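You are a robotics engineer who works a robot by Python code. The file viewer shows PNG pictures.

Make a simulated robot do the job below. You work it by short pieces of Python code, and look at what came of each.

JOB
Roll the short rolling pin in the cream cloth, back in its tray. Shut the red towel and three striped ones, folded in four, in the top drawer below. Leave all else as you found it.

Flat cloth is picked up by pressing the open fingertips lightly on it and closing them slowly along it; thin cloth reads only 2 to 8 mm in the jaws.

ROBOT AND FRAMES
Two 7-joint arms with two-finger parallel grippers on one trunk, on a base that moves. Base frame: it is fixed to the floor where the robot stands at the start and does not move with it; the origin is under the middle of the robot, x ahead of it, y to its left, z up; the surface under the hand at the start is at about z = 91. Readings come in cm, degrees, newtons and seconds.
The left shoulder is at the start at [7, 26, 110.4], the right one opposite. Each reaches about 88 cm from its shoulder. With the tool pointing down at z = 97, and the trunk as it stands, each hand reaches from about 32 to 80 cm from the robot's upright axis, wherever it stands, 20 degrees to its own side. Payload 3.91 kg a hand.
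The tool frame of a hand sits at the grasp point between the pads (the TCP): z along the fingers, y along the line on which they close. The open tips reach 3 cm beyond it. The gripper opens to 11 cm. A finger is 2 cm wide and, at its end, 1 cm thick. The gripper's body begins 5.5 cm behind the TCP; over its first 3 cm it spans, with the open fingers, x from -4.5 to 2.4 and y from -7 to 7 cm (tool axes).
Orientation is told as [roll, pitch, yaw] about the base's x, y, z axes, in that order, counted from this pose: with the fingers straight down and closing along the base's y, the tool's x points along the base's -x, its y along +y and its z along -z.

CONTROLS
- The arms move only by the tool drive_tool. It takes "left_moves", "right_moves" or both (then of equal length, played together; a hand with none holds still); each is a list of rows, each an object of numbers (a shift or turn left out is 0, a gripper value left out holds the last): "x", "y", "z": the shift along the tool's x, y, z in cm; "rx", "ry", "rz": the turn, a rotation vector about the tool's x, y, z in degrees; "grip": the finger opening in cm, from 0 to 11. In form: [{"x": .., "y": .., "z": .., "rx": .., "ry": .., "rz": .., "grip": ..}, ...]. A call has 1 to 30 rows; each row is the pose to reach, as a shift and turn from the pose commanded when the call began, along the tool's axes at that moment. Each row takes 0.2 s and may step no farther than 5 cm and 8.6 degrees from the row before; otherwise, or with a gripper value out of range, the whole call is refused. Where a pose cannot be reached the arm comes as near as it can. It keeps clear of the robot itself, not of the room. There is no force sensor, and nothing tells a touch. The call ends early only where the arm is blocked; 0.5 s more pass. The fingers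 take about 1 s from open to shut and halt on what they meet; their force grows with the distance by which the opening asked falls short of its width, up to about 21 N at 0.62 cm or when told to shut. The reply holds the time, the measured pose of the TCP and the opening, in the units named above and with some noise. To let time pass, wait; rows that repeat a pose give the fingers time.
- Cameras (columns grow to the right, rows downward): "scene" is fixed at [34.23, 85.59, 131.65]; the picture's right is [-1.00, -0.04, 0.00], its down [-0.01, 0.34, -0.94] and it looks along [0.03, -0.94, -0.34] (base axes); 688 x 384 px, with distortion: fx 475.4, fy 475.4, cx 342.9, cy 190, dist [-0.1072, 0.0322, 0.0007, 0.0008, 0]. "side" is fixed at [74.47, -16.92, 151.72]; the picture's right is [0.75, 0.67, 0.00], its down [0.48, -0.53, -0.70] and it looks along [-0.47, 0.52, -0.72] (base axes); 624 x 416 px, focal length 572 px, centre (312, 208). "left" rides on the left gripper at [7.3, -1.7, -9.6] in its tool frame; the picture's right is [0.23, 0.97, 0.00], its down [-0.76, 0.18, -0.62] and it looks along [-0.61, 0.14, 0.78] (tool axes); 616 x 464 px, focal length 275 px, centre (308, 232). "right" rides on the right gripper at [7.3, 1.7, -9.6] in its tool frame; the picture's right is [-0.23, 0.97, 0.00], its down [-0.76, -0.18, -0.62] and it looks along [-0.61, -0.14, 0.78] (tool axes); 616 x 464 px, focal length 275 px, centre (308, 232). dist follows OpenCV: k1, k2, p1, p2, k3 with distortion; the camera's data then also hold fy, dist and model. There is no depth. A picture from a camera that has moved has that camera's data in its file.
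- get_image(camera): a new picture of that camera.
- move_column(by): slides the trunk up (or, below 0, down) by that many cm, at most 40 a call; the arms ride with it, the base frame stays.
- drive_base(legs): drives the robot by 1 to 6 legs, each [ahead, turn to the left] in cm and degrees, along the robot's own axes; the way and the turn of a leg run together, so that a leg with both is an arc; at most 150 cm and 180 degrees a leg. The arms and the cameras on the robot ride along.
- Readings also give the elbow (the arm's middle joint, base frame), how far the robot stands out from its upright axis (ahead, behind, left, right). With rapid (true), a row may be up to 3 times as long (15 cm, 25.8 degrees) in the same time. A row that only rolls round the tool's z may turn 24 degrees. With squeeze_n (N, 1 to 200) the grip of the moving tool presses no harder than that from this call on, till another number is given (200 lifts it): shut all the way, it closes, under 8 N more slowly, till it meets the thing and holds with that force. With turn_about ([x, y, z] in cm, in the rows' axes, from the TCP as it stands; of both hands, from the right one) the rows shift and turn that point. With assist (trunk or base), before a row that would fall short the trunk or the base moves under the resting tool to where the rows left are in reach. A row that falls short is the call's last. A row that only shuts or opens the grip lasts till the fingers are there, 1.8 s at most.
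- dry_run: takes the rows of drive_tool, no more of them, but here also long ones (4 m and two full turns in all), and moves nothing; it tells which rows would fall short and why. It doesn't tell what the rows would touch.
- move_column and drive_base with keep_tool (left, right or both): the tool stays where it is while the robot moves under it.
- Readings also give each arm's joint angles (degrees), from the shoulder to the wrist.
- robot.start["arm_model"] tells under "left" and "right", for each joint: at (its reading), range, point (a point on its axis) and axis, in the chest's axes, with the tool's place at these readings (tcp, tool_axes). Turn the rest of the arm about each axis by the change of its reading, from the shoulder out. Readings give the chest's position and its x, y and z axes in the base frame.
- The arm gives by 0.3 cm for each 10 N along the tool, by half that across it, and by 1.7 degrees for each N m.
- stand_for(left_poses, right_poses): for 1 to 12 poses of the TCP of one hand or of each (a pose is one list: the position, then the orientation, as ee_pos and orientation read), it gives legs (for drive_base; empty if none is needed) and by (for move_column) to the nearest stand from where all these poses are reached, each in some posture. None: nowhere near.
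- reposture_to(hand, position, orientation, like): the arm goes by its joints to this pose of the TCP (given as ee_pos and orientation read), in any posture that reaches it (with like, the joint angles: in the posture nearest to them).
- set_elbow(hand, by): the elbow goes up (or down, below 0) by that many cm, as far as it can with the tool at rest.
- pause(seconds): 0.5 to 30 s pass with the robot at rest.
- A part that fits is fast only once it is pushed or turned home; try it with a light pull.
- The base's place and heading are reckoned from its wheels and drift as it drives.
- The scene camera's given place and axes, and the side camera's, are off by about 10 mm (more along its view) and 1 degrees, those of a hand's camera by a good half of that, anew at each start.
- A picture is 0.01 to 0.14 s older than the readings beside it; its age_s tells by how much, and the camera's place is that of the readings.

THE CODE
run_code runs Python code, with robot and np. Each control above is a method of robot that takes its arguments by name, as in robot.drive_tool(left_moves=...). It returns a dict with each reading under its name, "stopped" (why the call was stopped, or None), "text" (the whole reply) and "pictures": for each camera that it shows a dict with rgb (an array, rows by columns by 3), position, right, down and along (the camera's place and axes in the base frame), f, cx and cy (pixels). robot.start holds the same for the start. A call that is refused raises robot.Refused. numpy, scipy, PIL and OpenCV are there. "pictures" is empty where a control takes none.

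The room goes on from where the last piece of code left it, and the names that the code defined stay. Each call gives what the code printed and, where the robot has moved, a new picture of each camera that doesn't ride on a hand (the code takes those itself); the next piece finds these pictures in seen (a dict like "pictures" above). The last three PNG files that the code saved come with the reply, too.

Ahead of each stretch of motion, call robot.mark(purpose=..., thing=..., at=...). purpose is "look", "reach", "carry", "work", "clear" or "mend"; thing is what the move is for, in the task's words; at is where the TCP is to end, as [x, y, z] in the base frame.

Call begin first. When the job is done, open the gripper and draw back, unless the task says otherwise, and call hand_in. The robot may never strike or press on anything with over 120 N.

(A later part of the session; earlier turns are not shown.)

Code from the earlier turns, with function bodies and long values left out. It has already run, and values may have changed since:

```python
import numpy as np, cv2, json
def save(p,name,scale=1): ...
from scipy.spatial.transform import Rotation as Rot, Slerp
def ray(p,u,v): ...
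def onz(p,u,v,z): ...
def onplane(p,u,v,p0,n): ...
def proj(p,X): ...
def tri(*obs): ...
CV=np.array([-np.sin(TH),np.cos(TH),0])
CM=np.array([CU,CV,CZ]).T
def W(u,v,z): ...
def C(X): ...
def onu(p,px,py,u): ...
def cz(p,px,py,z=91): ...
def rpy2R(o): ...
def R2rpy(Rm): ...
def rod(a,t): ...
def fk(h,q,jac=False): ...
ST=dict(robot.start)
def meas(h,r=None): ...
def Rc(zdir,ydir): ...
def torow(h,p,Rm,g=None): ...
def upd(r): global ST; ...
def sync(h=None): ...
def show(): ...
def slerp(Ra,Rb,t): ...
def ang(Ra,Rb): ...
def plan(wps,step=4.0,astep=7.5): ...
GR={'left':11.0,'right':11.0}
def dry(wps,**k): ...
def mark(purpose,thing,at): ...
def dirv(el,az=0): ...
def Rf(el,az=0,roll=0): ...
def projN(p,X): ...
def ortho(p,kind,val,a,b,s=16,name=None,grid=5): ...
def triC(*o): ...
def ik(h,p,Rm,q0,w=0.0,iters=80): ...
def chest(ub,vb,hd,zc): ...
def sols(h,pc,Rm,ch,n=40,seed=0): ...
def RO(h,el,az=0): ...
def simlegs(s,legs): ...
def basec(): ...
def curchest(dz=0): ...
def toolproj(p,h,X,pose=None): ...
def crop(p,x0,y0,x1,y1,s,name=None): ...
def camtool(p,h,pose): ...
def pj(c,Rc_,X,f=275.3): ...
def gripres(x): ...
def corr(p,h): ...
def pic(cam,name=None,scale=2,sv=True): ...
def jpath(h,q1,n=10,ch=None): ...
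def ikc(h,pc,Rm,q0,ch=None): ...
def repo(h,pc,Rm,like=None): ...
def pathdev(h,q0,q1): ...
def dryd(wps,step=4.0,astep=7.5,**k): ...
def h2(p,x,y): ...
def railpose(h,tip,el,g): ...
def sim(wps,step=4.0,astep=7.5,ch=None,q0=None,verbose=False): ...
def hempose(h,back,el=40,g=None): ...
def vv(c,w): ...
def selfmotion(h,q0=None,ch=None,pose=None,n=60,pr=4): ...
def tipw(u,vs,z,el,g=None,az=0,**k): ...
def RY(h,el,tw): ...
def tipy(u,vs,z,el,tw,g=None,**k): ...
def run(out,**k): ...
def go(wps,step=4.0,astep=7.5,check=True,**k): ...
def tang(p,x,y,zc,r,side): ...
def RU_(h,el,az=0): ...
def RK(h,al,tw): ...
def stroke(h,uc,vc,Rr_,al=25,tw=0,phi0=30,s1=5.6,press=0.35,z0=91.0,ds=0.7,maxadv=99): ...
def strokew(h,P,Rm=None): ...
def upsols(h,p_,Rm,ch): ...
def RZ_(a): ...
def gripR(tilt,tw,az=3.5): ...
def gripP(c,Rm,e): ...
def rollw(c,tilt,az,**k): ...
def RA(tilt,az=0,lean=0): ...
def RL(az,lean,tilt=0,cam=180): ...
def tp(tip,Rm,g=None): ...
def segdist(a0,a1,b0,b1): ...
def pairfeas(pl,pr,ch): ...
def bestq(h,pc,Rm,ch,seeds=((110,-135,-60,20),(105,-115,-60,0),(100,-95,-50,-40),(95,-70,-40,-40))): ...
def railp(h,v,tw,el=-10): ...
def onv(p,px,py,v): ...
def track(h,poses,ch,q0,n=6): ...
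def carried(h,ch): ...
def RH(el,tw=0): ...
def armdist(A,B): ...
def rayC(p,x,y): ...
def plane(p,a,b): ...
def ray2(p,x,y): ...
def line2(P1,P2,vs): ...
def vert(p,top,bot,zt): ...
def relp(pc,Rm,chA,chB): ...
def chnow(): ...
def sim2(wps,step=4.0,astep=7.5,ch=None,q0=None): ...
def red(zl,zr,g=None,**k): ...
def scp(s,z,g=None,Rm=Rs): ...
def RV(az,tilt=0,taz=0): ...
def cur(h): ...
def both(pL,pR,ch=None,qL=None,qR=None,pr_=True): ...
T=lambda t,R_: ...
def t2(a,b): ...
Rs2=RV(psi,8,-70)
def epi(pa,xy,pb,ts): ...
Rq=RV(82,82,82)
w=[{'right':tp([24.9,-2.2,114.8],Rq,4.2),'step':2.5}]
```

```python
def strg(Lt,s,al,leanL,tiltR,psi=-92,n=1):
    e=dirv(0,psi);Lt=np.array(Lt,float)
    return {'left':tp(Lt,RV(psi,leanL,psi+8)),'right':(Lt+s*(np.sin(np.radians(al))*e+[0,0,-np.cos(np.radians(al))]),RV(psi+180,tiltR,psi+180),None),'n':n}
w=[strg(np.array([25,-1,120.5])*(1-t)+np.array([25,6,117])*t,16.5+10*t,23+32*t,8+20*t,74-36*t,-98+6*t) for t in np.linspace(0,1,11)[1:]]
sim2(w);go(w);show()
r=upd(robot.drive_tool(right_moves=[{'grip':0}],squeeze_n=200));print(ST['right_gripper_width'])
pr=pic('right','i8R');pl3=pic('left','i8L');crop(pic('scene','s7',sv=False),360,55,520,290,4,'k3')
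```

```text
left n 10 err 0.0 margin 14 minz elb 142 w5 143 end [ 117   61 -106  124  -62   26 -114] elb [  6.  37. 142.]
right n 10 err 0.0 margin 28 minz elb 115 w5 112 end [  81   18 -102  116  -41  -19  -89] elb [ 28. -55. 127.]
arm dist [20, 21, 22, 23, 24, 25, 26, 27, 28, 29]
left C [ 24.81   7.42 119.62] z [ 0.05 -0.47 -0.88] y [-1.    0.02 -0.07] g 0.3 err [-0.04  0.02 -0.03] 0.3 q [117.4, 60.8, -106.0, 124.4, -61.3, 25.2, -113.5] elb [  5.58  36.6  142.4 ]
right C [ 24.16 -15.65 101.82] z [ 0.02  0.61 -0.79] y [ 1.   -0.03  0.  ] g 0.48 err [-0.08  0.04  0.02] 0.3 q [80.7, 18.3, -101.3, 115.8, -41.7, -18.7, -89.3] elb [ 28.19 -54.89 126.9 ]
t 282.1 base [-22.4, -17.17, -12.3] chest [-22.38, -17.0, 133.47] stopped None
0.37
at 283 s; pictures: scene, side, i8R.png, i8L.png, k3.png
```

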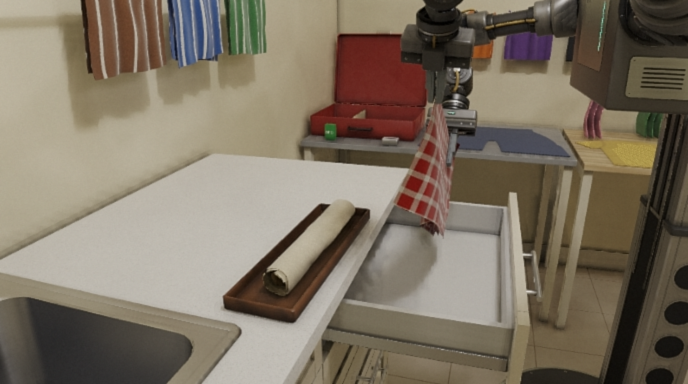

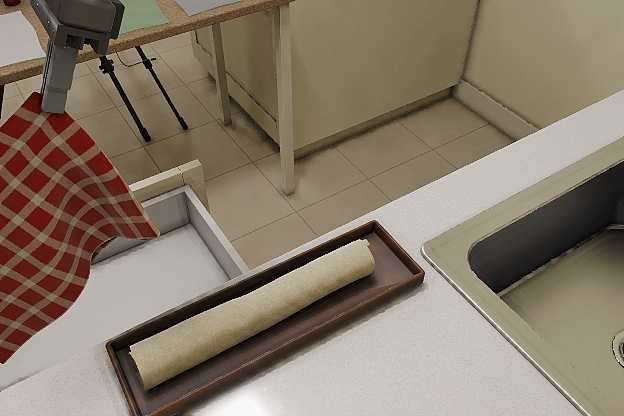

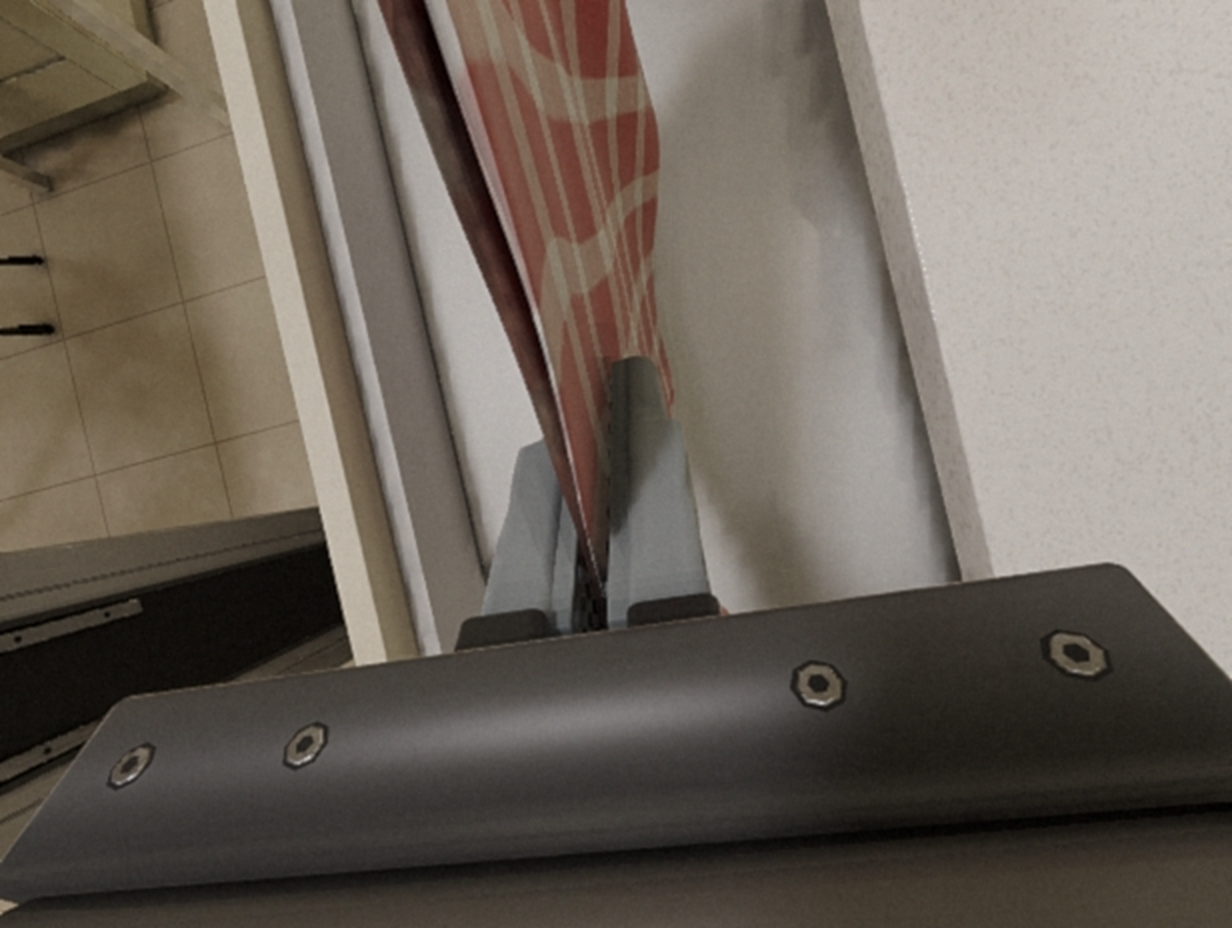

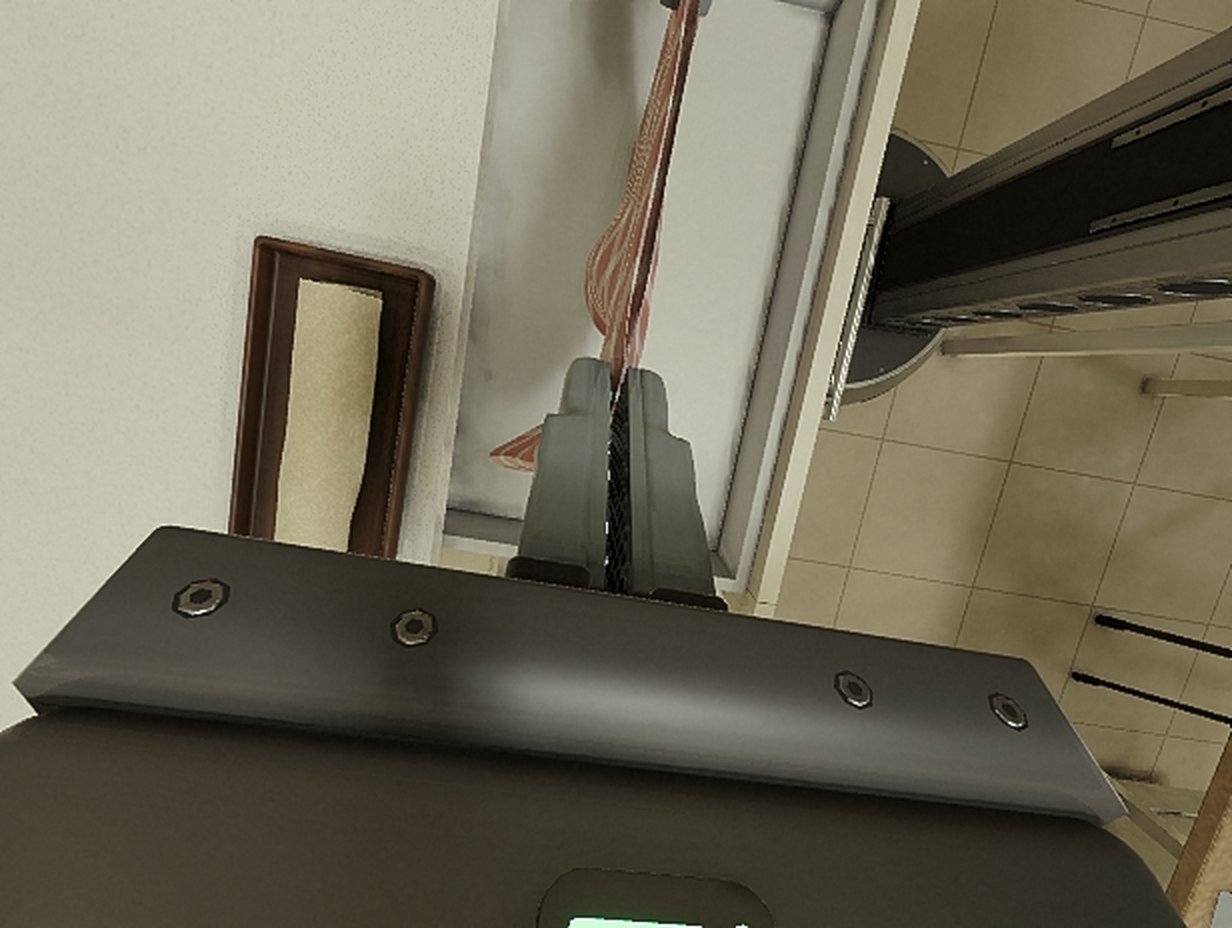

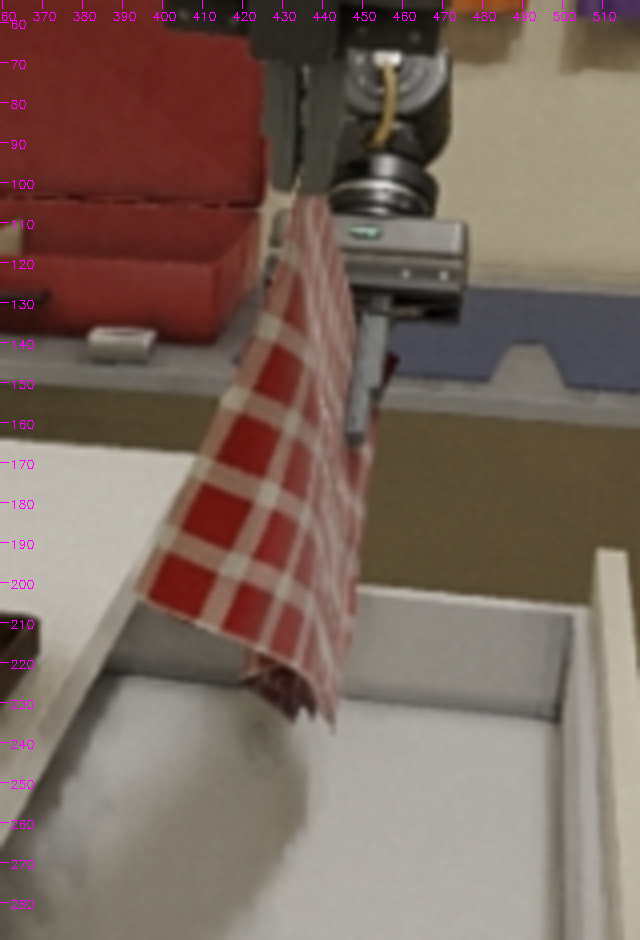

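```python
def boxpts(lo,hi,n=5):
    g=np.stack(np.meshgrid(*[np.linspace(a,b,max(2,int((b-a)/1.0)+1)) for a,b in zip(lo,hi)]),-1).reshape(-1,3)
    return g[np.any((g==np.array(lo))|(g==np.array(hi)),1)]
BODY=np.vstack([boxpts([-4.5,-7,-8.5],[2.4,7,-5.5]),boxpts([-4.5,-6.5,-12],[3.5,6.5,-8.5]),boxpts([-4.3,-4.3,-22],[4.3,4.3,-12])])
def hpts(h,g):
    s=-1.7 if h=='left' else 1.7
    P=[BODY,boxpts([5.6,s-2.2,-12.6],[10,s+2.2,-8.2])]
    for k in(1,-1):
        P+=[boxpts([-1,g/2,0.8],[1,g/2+1.1,3])*[1,k,1],boxpts([-1,g/2,-5.5],[1,g/2+2.1,0.8])*[1,k,1]]
    return np.vstack(P)
def obst(du=0.6,dv=0.0):
    o={'panel':([6.7,-33.9,74],[8.5,26.5,87.7]),'front':([8.5,-30.4,74],[10,24.1,85]),'rwall':([8.5,-30.4,74],[40,-29.1,85]),'lwall':([8.5,22.8,74],[40,24.1,85]),'counter':([35.4,-35.6,88],[99,200,91]),'tray':([37.6,0,91],[49,41,96.2])}
    return {k:(np.array(a)+[du,dv,0],np.array(b)+[du,dv,0]) for k,(a,b) in o.items()}
OB=obst()
def clr(wps,step=2.0,skip=()):
    out=plan(wps,step,7.5)
    for h in out:
        g=GR[h];best={}
        for i,(p,Rm,gg) in enumerate(out[h]):
            g=g if gg is None else gg;X=(p+hpts(h,max(g,0.4))@Rm.T)@CM
            for k,(a,b) in OB.items():
                d=np.linalg.norm(np.maximum(0,np.maximum(a-X,X-b)),axis=1).min()
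                if k not in skip and (k not in best or d<best[k][0]): best[k]=(round(d,1),i)
        print(h,'clear',{k:v for k,v in best.items() if v[0]<4},'of',len(out[h]))
def RT(Rm,tilt): return Rot.from_rotvec(-CV*np.radians(tilt)).as_matrix()@Rm
def lay(uc,zc,be,vl,leanL,bl=None,g=None,**k):
    d=np.array([np.sin(np.radians(be)),0,-np.cos(np.radians(be))]);c=np.array([uc,vl,zc])
    return dict({'left':tp(c+3*d,RT(RV(-90,leanL,-90),be/2 if bl is None else bl),g),'right':tp(c+[0,-26.4,0]+6.7*d,RT(RV(90,4,90),be),g)},**k)
print(C(RT(RV(90,0,90),20)[:,2]))
for vl in (18,14):
    w=[lay(26,112,0,vl-4,38),lay(28,103,0,vl,42),lay(33.5,100.8,0,vl,42),lay(30.5,98.6,10,vl,40),lay(24,94,18,vl,35),lay(17.8,87.8,20,vl,25,4)]
    sim2(w);clr(w)
```

```text
[ 0.34  0.   -0.94]
left n 17 err 0.0 margin 16 minz elb 128 w5 112 end [  77   68 -123  104  -32    6 -154] elb [  2.  39. 128.]
right n 17 err 0.0 margin 0 minz elb 119 w5 110 end [  68  -23 -120   81  -69  -37  -70] elb [ 21. -29. 119.]
arm dist [28, 28, 28, 28, 29, 29, 29, 29, 29, 29, 29, 29, 29, 28, 28, 28, 28]
left clear {'panel': (np.float64(3.5), 25), 'lwall': (np.float64(3.3), 25), 'tray': (np.float64(3.5), 14)} of 26
right clear {'panel': (np.float64(1.2), 25), 'front': (np.float64(1.8), 25), 'counter': (np.float64(3.0), 15)} of 26
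left n 17 err 0.0 margin 21 minz elb 128 w5 112 end [  77   65 -123  109  -31    0 -149] elb [  4.  38. 128.]
right n 17 err 0.0 margin 1 minz elb 122 w5 110 end [  74  -22 -128   90  -64  -35  -62] elb [ 23. -30. 122.]
arm dist [28, 28, 28, 28, 29, 29, 29, 29, 29, 29, 29, 29, 29, 28, 28, 28, 28]
left clear {'panel': (np.float64(3.5), 24), 'tray': (np.float64(3.5), 13)} of 25
right clear {'panel': (np.float64(1.2), 24), 'front': (np.float64(1.8), 24), 'counter': (np.float64(3.0), 14)} of 25
at 283 s; pictures: none, as the robot has not moved
```

```python
mark('carry','red towel',[20,-8,85])
w=[lay(27,117,0,7,40)];sim2(w);go(w,step=3)
r=upd(robot.drive_base(legs=[[0,12]]));sync();print(basec());show()
pr=pic('right','j1R');pl3=pic('left','j1L')
```

```text
left n 5 err 0.0 margin 22 minz elb 139 w5 137 end [ 109   64 -108  114  -53   33 -123] elb [  5.  38. 139.]
right n 5 err 0.0 margin 12 minz elb 131 w5 127 end [ 108    3 -101  106  -72   13  -72] elb [ 28. -45. 145.]
arm dist [28, 28, 28, 28, 29]
[-17.15 -22.05  15.3 ]
left C [ 19.59  17.33 116.25] z [ 0.14 -0.63 -0.76] y [-0.98 -0.21 -0.  ] g 0.3 err [0. 0. 0.] 0.0 q [108.5, 64.5, -107.8, 114.2, -52.6, 32.4, -122.9] elb [ -7.96  40.96 138.6 ]
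right C [ 25.34 -10.63 113.35] z [-0.01  0.07 -1.  ] y [0.98 0.2  0.  ] g 0.37 err [0. 0. 0.] 0.0 q [109.7, 2.8, -103.0, 107.1, -68.7, 13.9, -71.1] elb [ 30.87 -35.27 145.6 ]
t 286.6 base [-22.39, -16.7, -0.1] chest [-22.43, -16.93, 133.44] stopped None
at 289 s; pictures: scene, side, j1R.png, j1L.png
```

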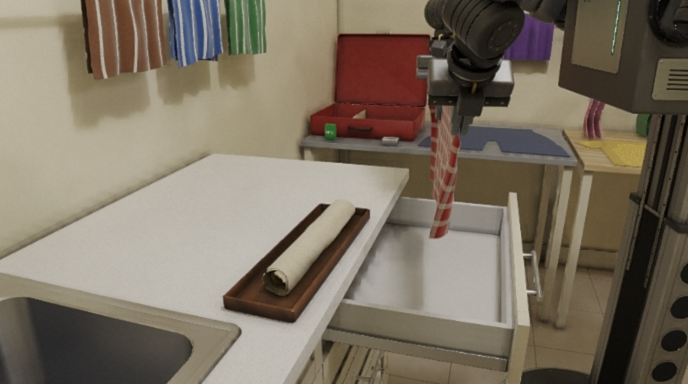

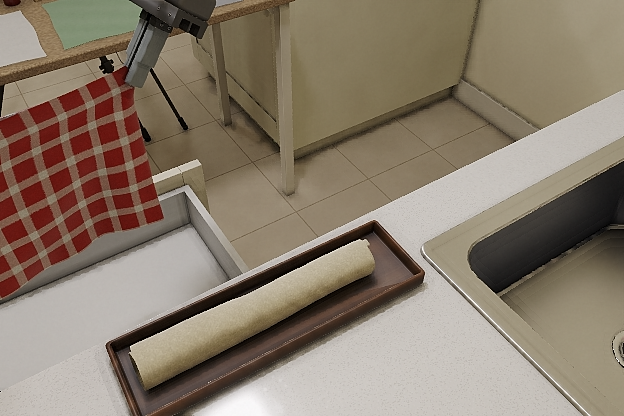

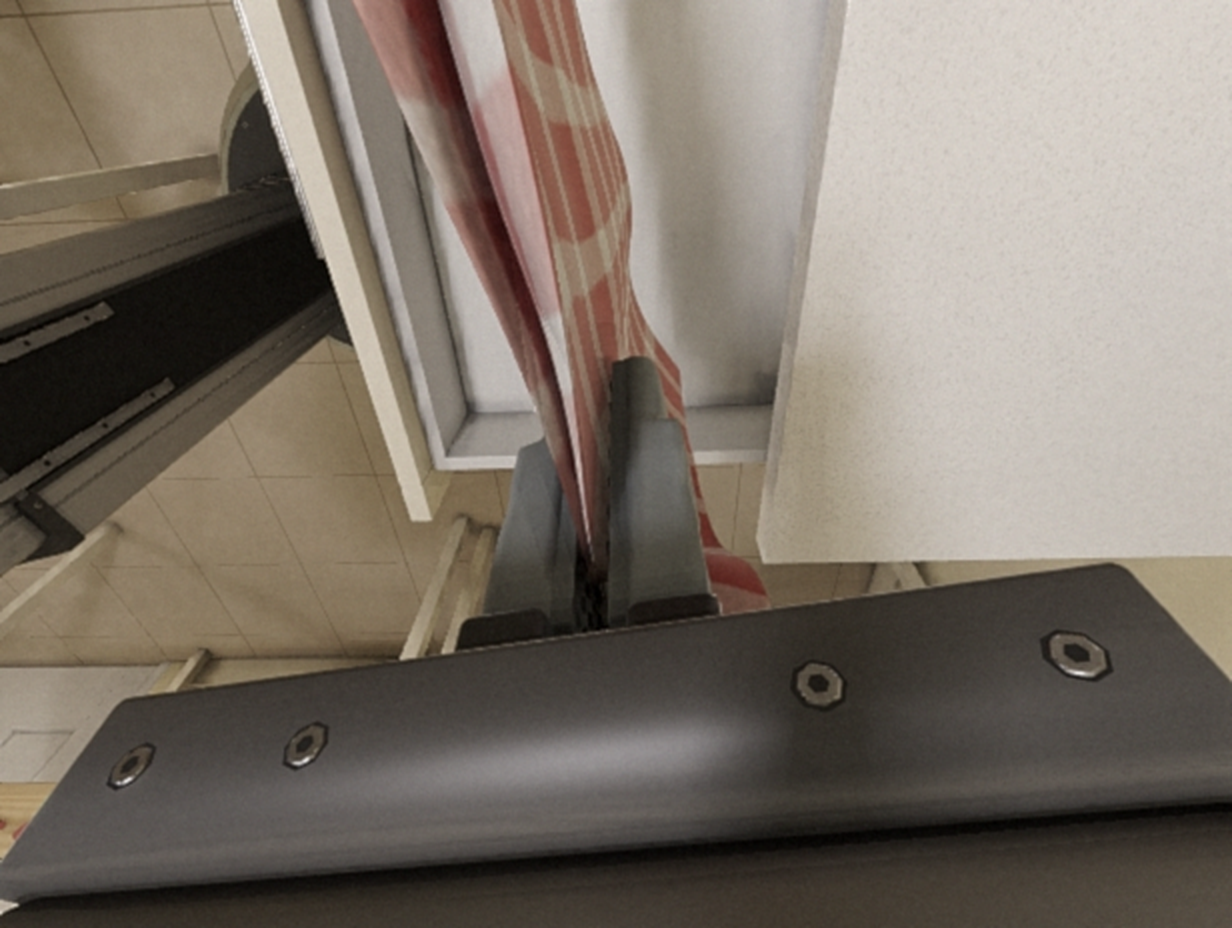

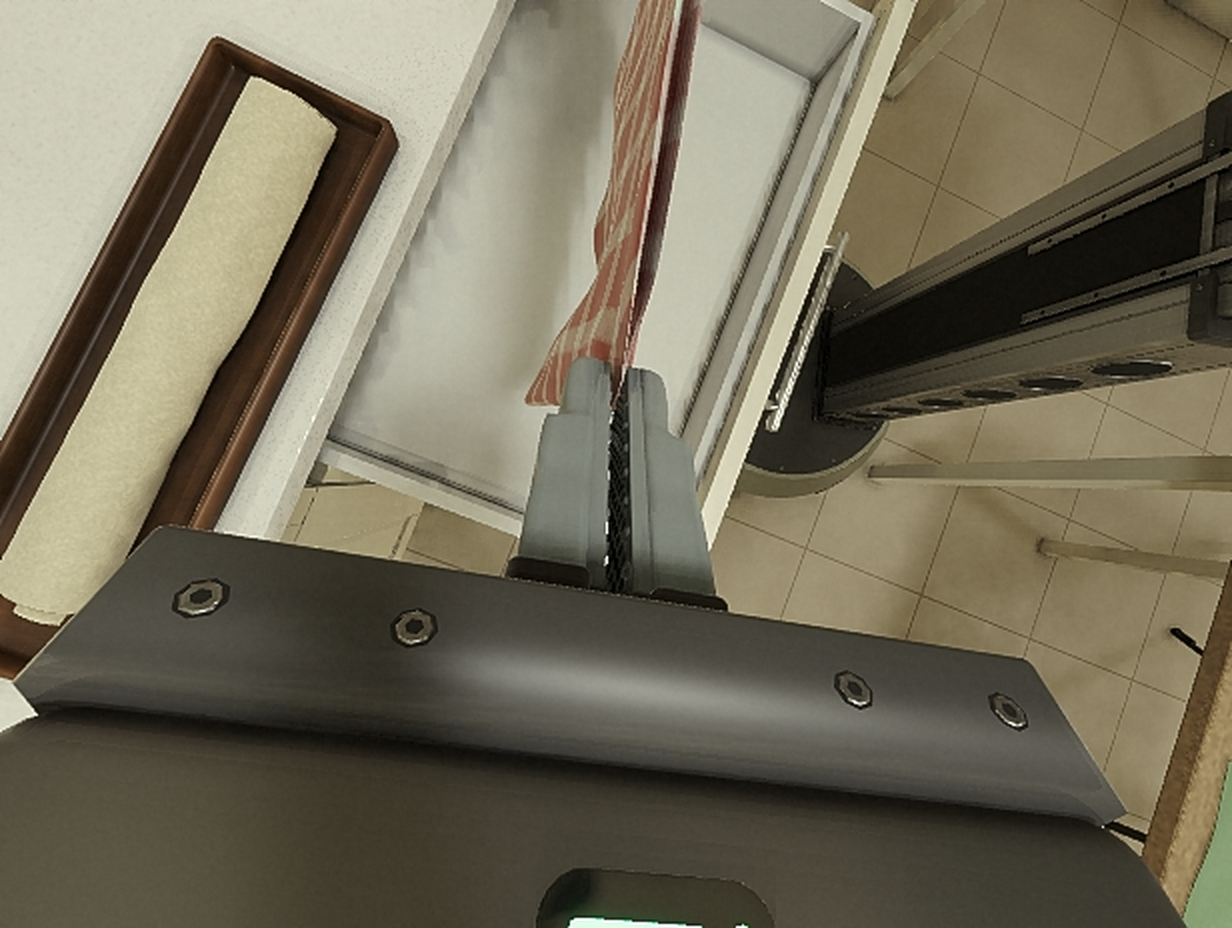

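```python
print('R floor',cz(pr,470/2,410/2,77.4).round(1),'panel',cz(pr,410/2,520/2,87.7).round(1),cz(pr,243/2,3/2,87.7).round(1),'counter',cz(pr,764/2,561/2).round(1),cz(pr,848/2,3/2).round(1))
print('L floor',cz(pl3,812/2,82/2,77.4).round(1),cz(pl3,330/2,437/2,77.4).round(1),cz(pl3,520/2,512/2,77.4).round(1),'counter',cz(pl3,503/2,3/2).round(1),cz(pl3,268/2,535/2).round(1))
print('corner',[cz(pl3,527/2,402/2,z).round(1) for z in (93,94.5,96)])
for vl in (18,):
    w=[lay(28,103,0,vl,42),lay(33,100.6,0,vl,42),lay(30.3,98.6,10,vl,40),lay(24,94,18,vl,35),lay(17.8,87.8,20,vl,25,4)]
    sim2(w);clr(w);print(dryd(w))
```

```text
R floor [ 10.7 -29.2  77.4] panel [  7.2 -33.9  87.7] [ 6.9 -0.5 87.7] counter [ 36.2 -35.6  91. ] [35.6 -1.6 91. ]
L floor [ 11.  -28.3  77.4] [38.9 22.1 77.4] [21.2 22.  77.4] counter [ 35.5 -10.4  91. ] [35.2 28.2 91. ]
corner [array([23.5, 14.2, 93. ]), array([23.4, 14.4, 94.5]), array([23.3, 14.5, 96. ])]
left n 14 err 0.0 margin 17 minz elb 127 w5 112 end [  79   51 -121   96  -37   10 -152] elb [  0.  38. 127.]
right n 14 err 0.0 margin 4 minz elb 123 w5 110 end [  76  -19 -129   92  -66  -33  -50] elb [ 25. -23. 123.]
arm dist [29, 29, 29, 29, 29, 29, 29, 29, 29, 29, 28, 28, 28, 28]
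left clear {'panel': (np.float64(3.5), 22), 'lwall': (np.float64(3.3), 22), 'tray': (np.float64(3.7), 14)} of 23
right clear {'panel': (np.float64(1.2), 22), 'front': (np.float64(1.8), 22), 'counter': (np.float64(3.2), 12)} of 23
(14, 'every row is in reach')
at 289 s; pictures: scene, side
```

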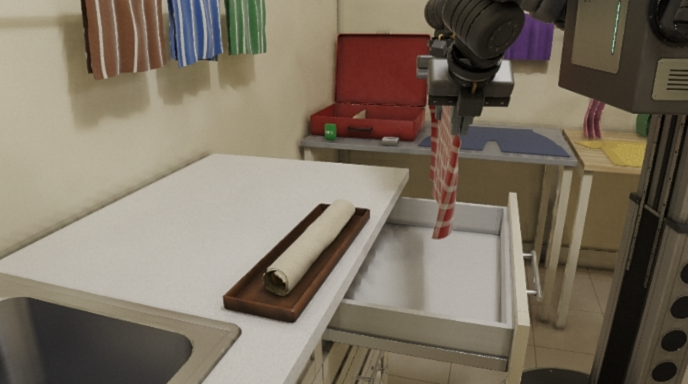

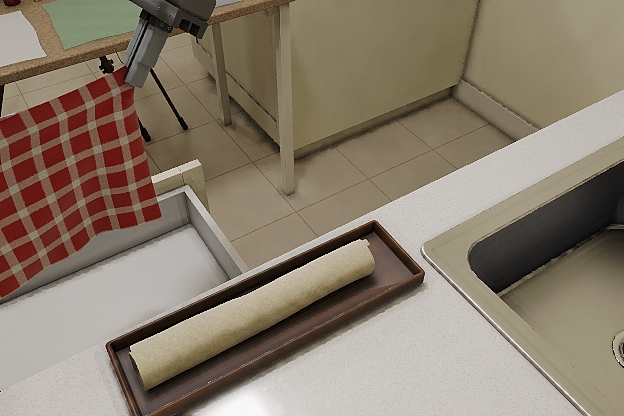

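```python
OB=obst(0.35)
w=[lay(29,103,0,18,42),dict(lay(33.4,100.8,0,18,42),step=2.5),dict(lay(31,98.8,10,18,40),step=2),dict(lay(24.5,94,18,18,35),step=2.5),dict(lay(18,87.8,20,18,25,4),step=2)]
clr(w);go(w);show()
pr=pic('right','j2R');pl3=pic('left','j2L');crop(pic('scene','s7',sv=False),320,150,540,350,4,'c1')
```

```text
left clear {'panel': (np.float64(3.8), 21), 'lwall': (np.float64(3.3), 21), 'tray': (np.float64(3.3), 13)} of 22
right clear {'panel': (np.float64(1.6), 21), 'front': (np.float64(1.9), 21), 'counter': (np.float64(2.7), 12)} of 22
left C [18.9  19.17 87.68] z [ 0.06 -0.43 -0.9 ] y [-1.    0.   -0.07] g 0.3 err [ 0.06 -0.1  -0.01] 0.4 q [78.6, 50.6, -119.9, 95.3, -36.8, 10.2, -153.0] elb [  0.22  37.61 126.8 ]
right C [19.27 -8.64 84.32] z [ 0.34  0.08 -0.94] y [0.94 0.   0.34] g 0.37 err [-0.   -0.03  0.  ] 0.4 q [71.7, -15.2, -122.9, 91.2, -70.8, -37.0, -54.8] elb [ 25.56 -25.01 120.6 ]
t 293.2 base [-22.39, -16.7, -0.1] chest [-22.38, -17.08, 133.49] stopped None
at 294 s; pictures: scene, side, j2R.png, j2L.png, c1.png
```

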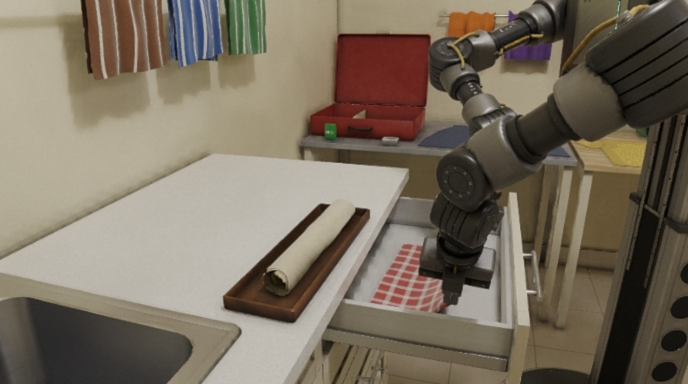

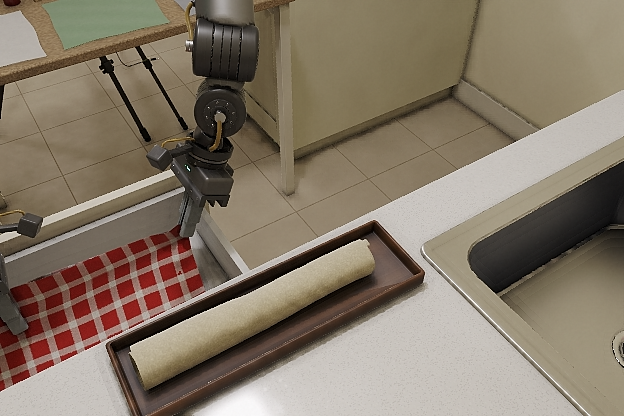

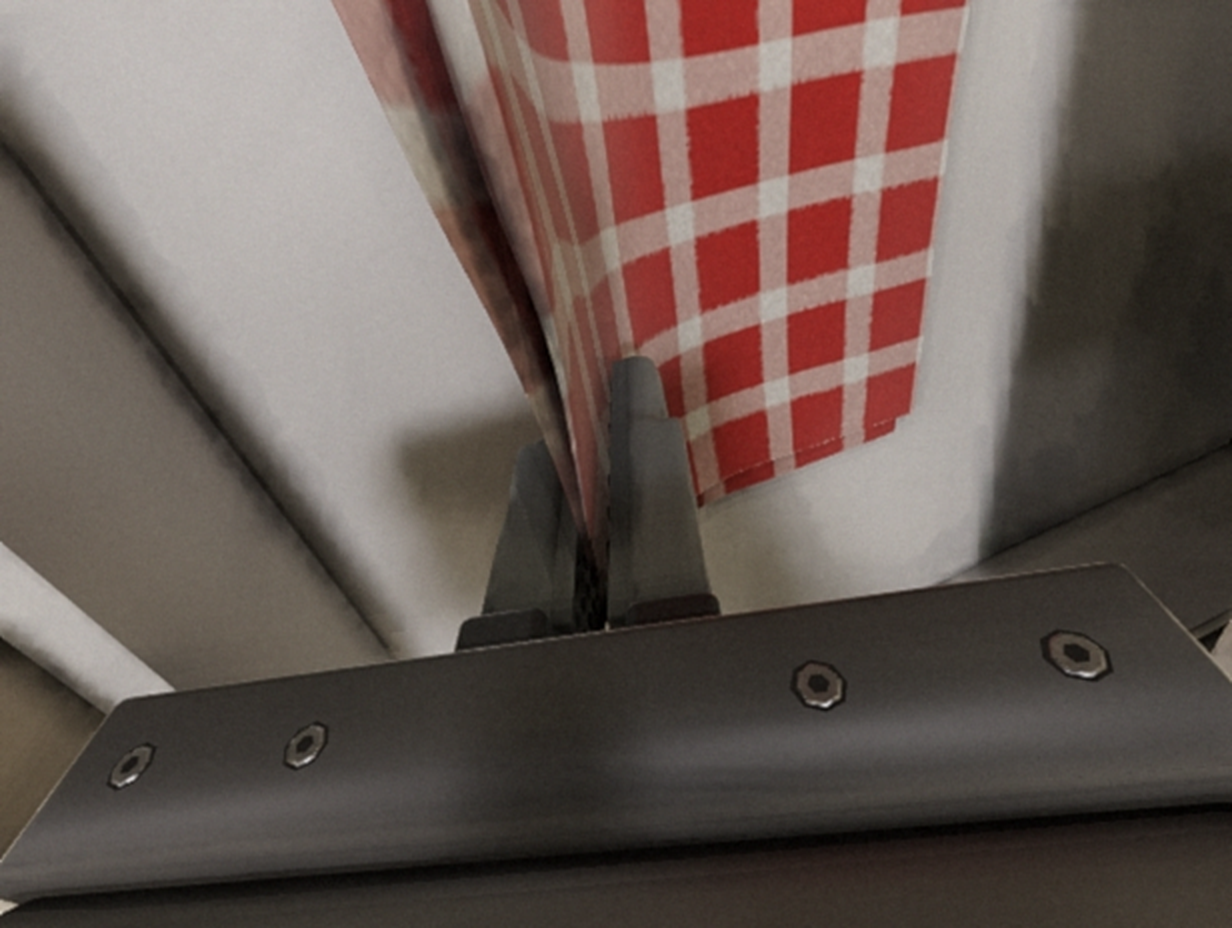

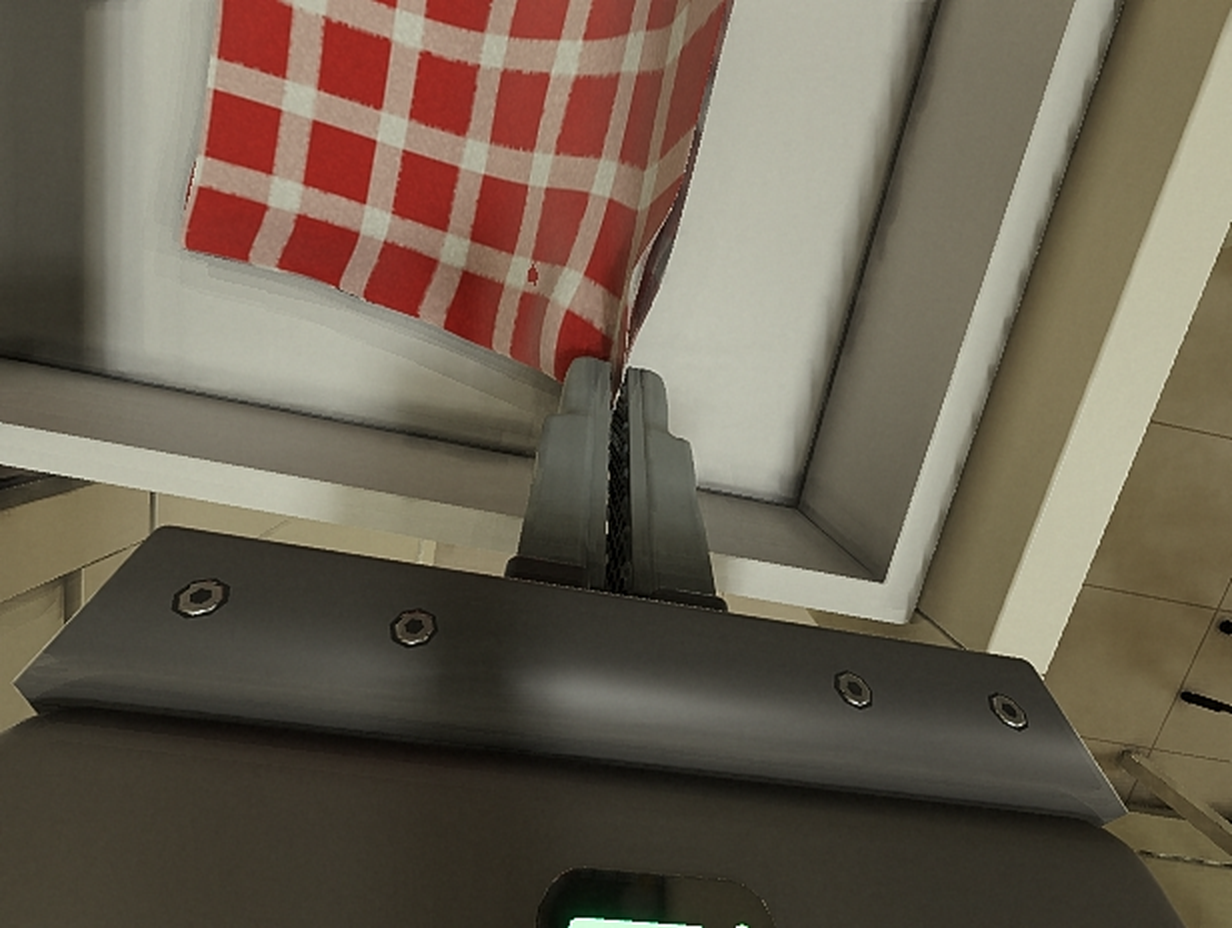

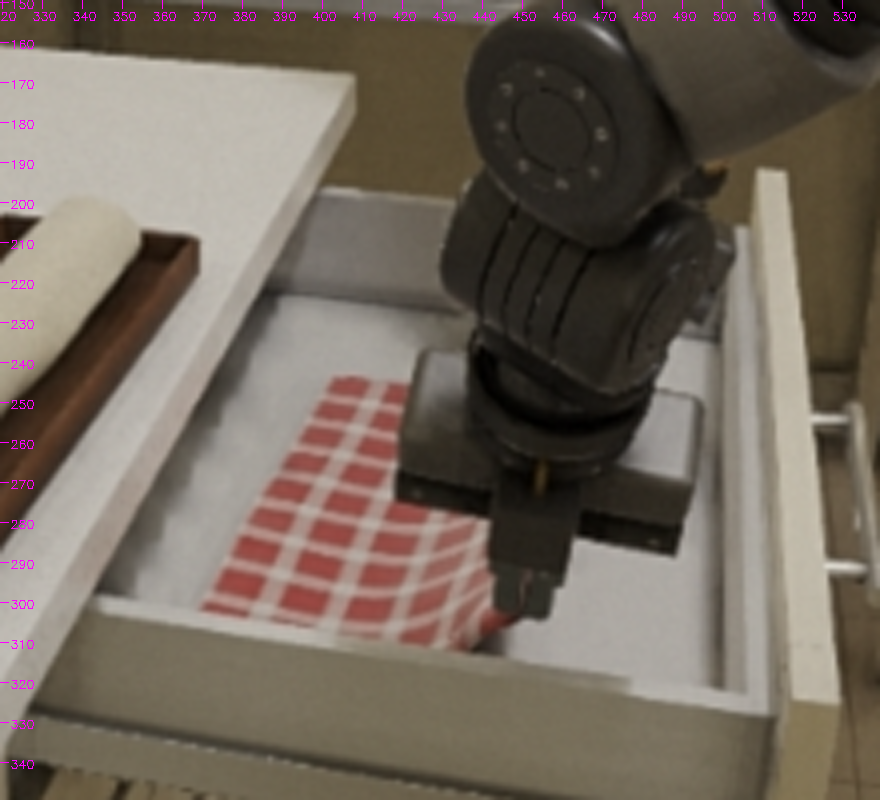

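```python
RLl=RT(RV(-90,20,-90),3);RRl=RT(RV(90,4,90),20)
w=[{'left':tp([16.2,17.6,82.2],RLl),'step':1.5},
   {'left':tp([16.0,17.6,82.2],RLl,2.2),'right':tp([19.6,-8.4,81.7],RRl,4.0),'n':2},
   {'left':tp([15.2,18.5,86],RLl),'right':tp([17.5,-8.6,85],RRl),'step':1.5},
   {'left':tp([15,18.5,92],RLl),'right':tp([14.8,-9.5,89],RT(RV(90,8,90),15)),'step':2.5},
   {'left':tp([22,15,101],RT(RV(-90,10,-90),10)),'right':tp([22,-12,101],RT(RV(90,5,90),12))}]
sim2(w);clr(w,1.0)
mark('clear','red towel',[22,-12,104])
go(w);show()
pr=pic('right','j3R');pl3=pic('left','j3L');crop(pic('scene','s7',sv=False),320,150,540,350,4,'c1')
```

```text
left n 15 err 0.0 margin 20 minz elb 126 w5 110 end [ 101   48 -115  120  -57   -4 -127] elb [  2.  37. 137.]
right n 15 err 0.0 margin 0 minz elb 121 w5 109 end [  93   -3 -101  118  -84  -15  -44] elb [ 31. -31. 135.]
arm dist [28, 28, 27, 27, 27, 28, 28, 28, 29, 29, 30, 29, 29, 28, 28]
left clear {'panel': (np.float64(0.6), 4), 'front': (np.float64(2.1), 5), 'lwall': (np.float64(2.9), 4)} of 26
right clear {'panel': (np.float64(0.8), 5), 'front': (np.float64(1.9), 3)} of 26
left C [ 21.58  15.31 103.88] z [ 0.17 -0.17 -0.97] y [-0.99  0.   -0.17] g 2.18 err [ 0.09 -0.21 -0.03] 0.2 q [101.6, 47.1, -116.4, 119.7, -56.9, -4.1, -126.3] elb [  2.77  36.65 137.7 ]
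right C [ 21.47 -12.45 103.9 ] z [ 0.21  0.09 -0.97] y [ 0.98 -0.    0.21] g 3.96 err [ 0.09 -0.19 -0.02] 0.3 q [101.6, -5.1, -111.1, 119.6, -70.7, -12.5, -42.4] elb [ 30.48 -30.09 139.9 ]
t 297.7 base [-22.39, -16.7, -0.1] chest [-22.39, -17.04, 133.45] stopped None
at 298 s; pictures: scene, side, j3R.png, j3L.png, c1.png
```

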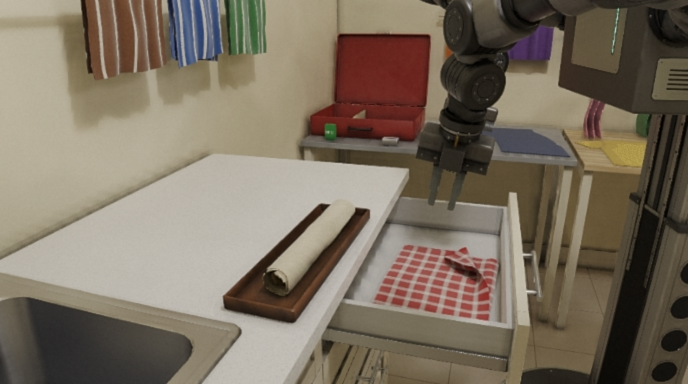

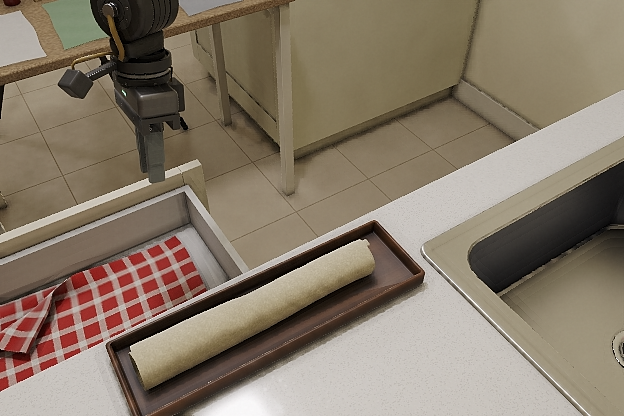

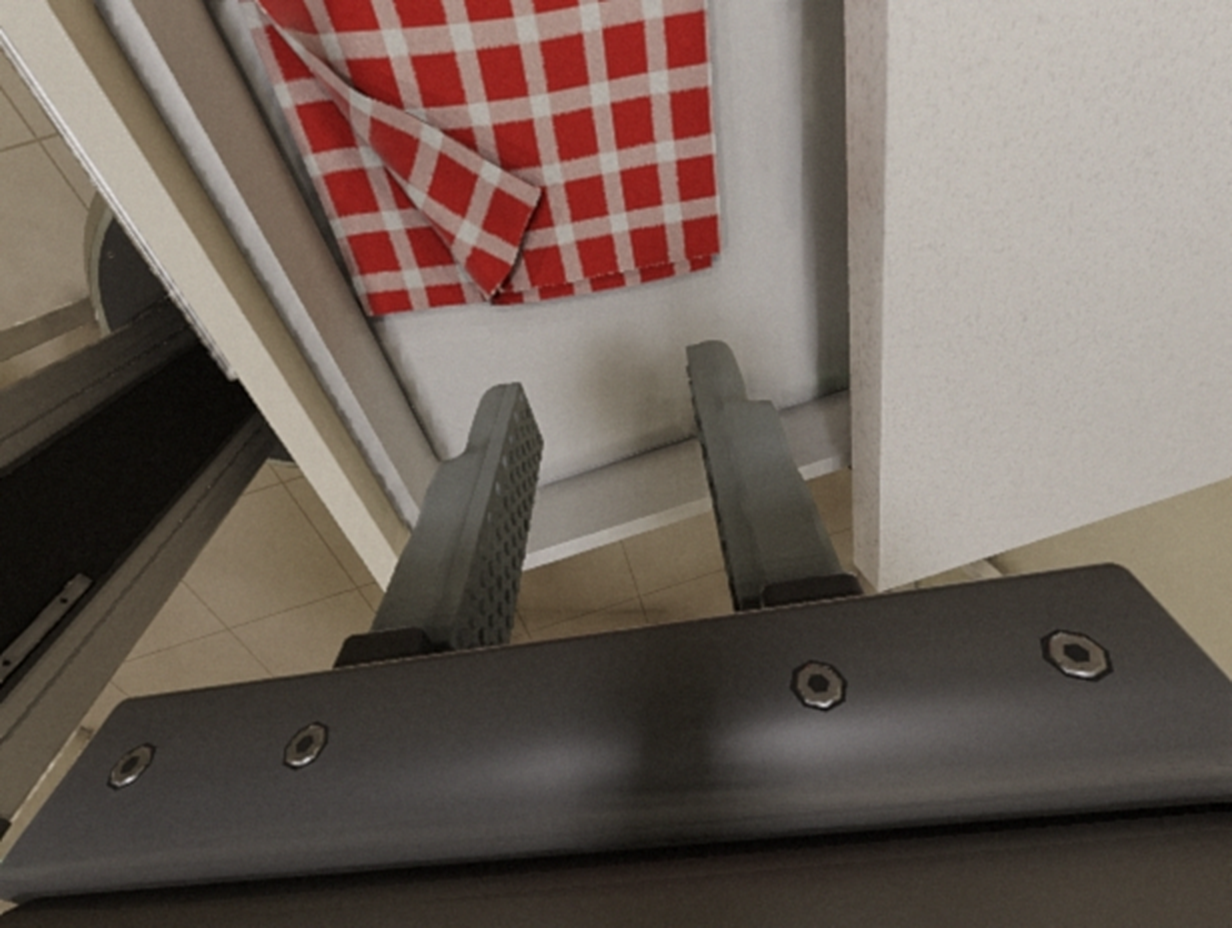

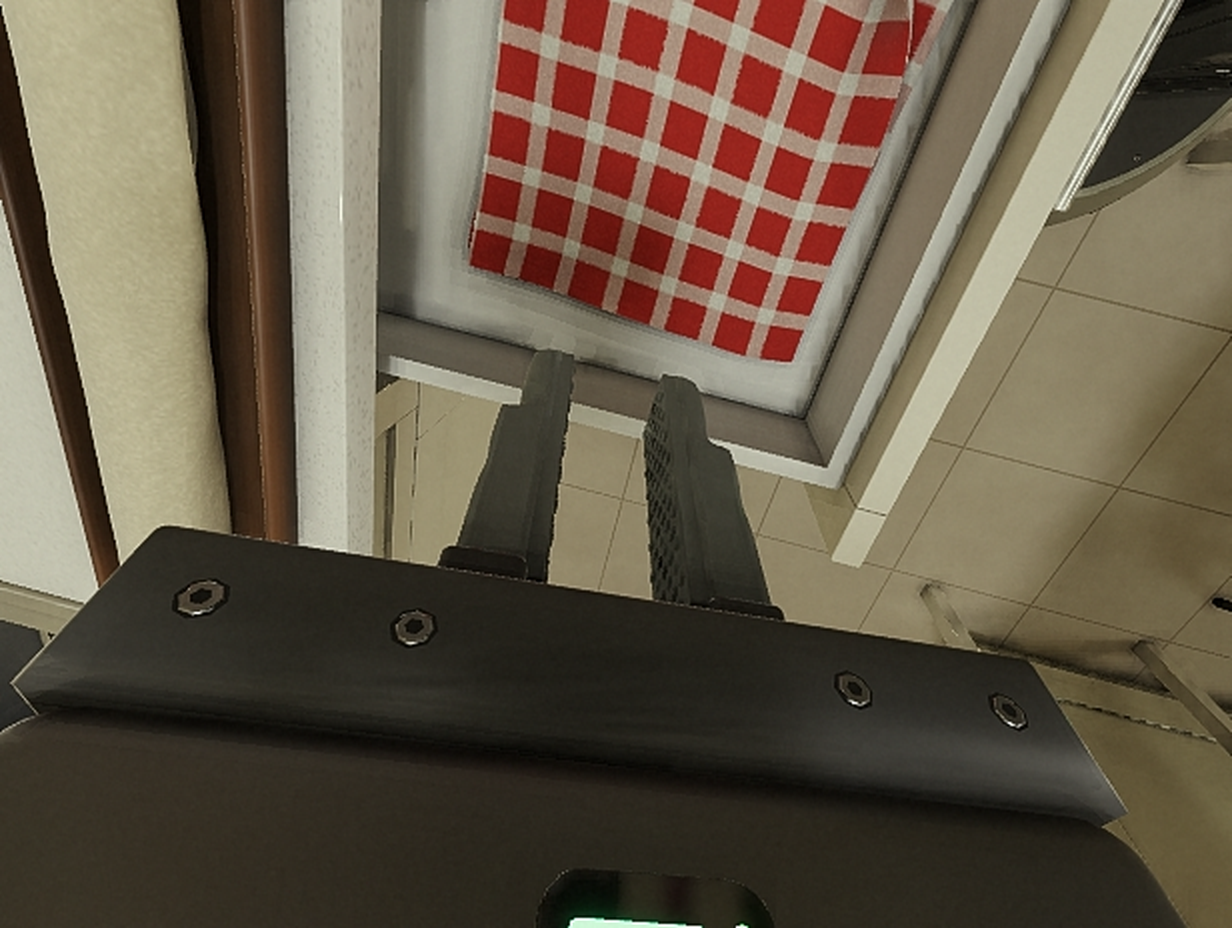

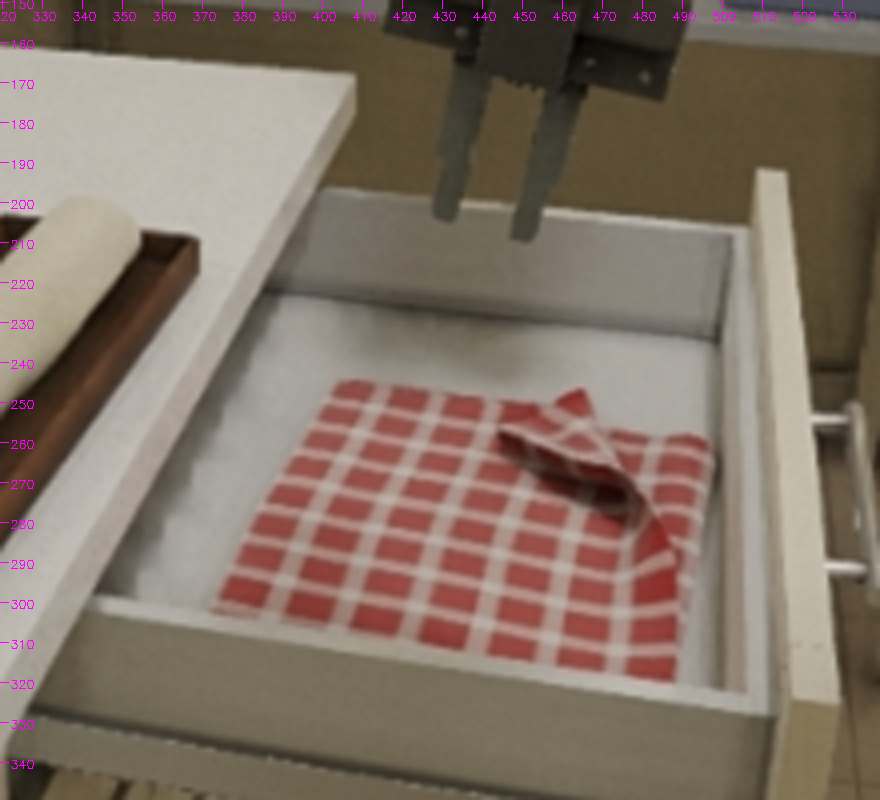

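```python
for z in (78,79,80): print(z,[cz(pr,x/2,y/2,z).round(1) for x,y in ((541,190),(492,298),(430,125),(355,92),(290,35),(370,316),(718,265))])
Rw=RT(RV(100,3,100),0)
def lead(u,v,z,g=None): return {'right':tp(np.array([u,v,z])+3.0*dirv(0,10),Rw,g)}
w=[dict(lead(24.3,-6.3,84),step=4),dict(lead(24.3,-6.3,78.45),step=2),dict(lead(18.5,-7.8,78.7),step=1.5),dict(lead(15.8,-8.7,80.4),step=1.5),dict(lead(13.3,-9.5,81.6),step=1.5),{'right':tp([18,-11,90],Rw)}]
sim2(w);clr(w,1.0);print(dryd(w))
```

```text
78 [array([22.7, -9.5, 78. ]), array([ 17.9, -14.5,  78. ]), array([17.9, -5.1, 78. ]), array([14.9, -2.9, 78. ]), array([13.1, -0.2, 78. ]), array([ 10.6, -13.6,  78. ]), array([ 32.5, -16.5,  78. ])]
79 [array([22.6, -9.4, 79. ]), array([ 18. , -14.3,  79. ]), array([18. , -5.2, 79. ]), array([15.1, -3. , 79. ]), array([13.3, -0.4, 79. ]), array([ 10.9, -13.4,  79. ]), array([ 32.2, -16.2,  79. ])]
80 [array([22.6, -9.3, 80. ]), array([ 18.1, -14.1,  80. ]), array([18.1, -5.2, 80. ]), array([15.3, -3.1, 80. ]), array([13.5, -0.5, 80. ]), array([ 11.2, -13.2,  80. ]), array([ 31.8, -15.9,  80. ])]
left n 20 err 0.0 margin 24 minz elb 138 w5 130 end [ 102   47 -116  120  -57   -4 -126] elb [  3.  37. 138.]
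right n 20 err 0.0 margin 10 minz elb 122 w5 108 end [  86   -6 -116  106  -63  -12  -66] elb [ 31. -30. 130.]
arm dist [27, 26, 25, 24, 23, 23, 23, 23, 23, 23, 23, 24, 24, 24, 25, 25, 26, 26, 27, 27]
right clear {'panel': (np.float64(2.4), 15), 'front': (np.float64(1.7), 16), 'counter': (np.float64(0.7), 5)} of 26
(20, 'every row is in reach')
at 298 s; pictures: scene, side
```

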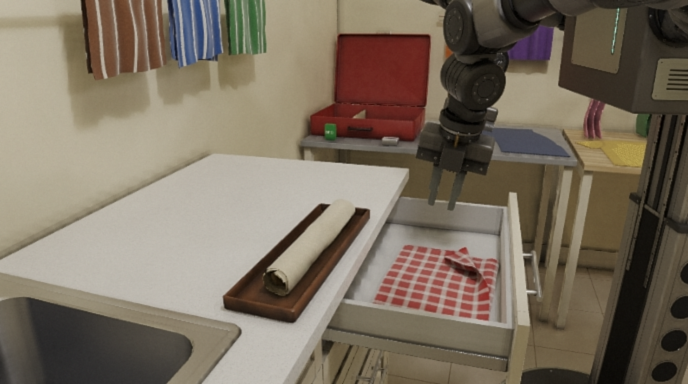

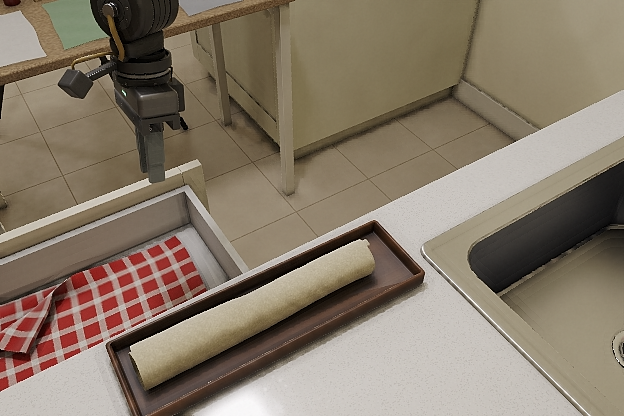

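```python
Rw=RT(RV(110,3,110),0)
def lead(u,v,z,g=None): return {'right':tp(np.array([u,v,z])+2.0*dirv(0,20),Rw,g)}
w=[dict(lead(21.3,-5.2,84,2.0),step=4),dict(lead(21.3,-5.2,78.4),step=2),dict(lead(17.5,-8,78.6),step=1.5),dict(lead(15.3,-9.6,80.2),step=1.5),dict(lead(13.3,-10.6,81.4),step=1.5),{'right':tp([15,-11,88],Rw)},{'right':tp([23,-13,101],RT(RV(80,5,90),15),4)}]
clr(w,1.0)
mark('mend','red towel',[15,-10,84])
go(w);show()
pr=pic('right','j4R');crop(pic('scene','s7',sv=False),320,150,540,350,4,'c1')
```

```text
right clear {'panel': (np.float64(1.6), 14), 'front': (np.float64(1.6), 17)} of 39
left C [ 21.6   15.3  103.94] z [ 0.17 -0.17 -0.97] y [-0.99  0.   -0.17] g 2.18 err [ 0.12 -0.22  0.03] 0.2 q [101.5, 47.1, -116.4, 119.7, -56.8, -4.1, -126.3] elb [  2.79  36.55 137.7 ]
right C [ 22.34 -13.35 103.85] z [ 0.26  0.09 -0.96] y [ 0.95 -0.18  0.24] g 3.96 err [ 0.11 -0.09 -0.04] 0.2 q [104.0, -6.0, -114.8, 121.1, -68.6, -14.6, -30.5] elb [ 29.97 -29.71 141.3 ]
t 303.1 base [-22.39, -16.7, -0.1] chest [-22.4, -17.05, 133.52] stopped None
at 303 s; pictures: scene, side, j4R.png, c1.png
```

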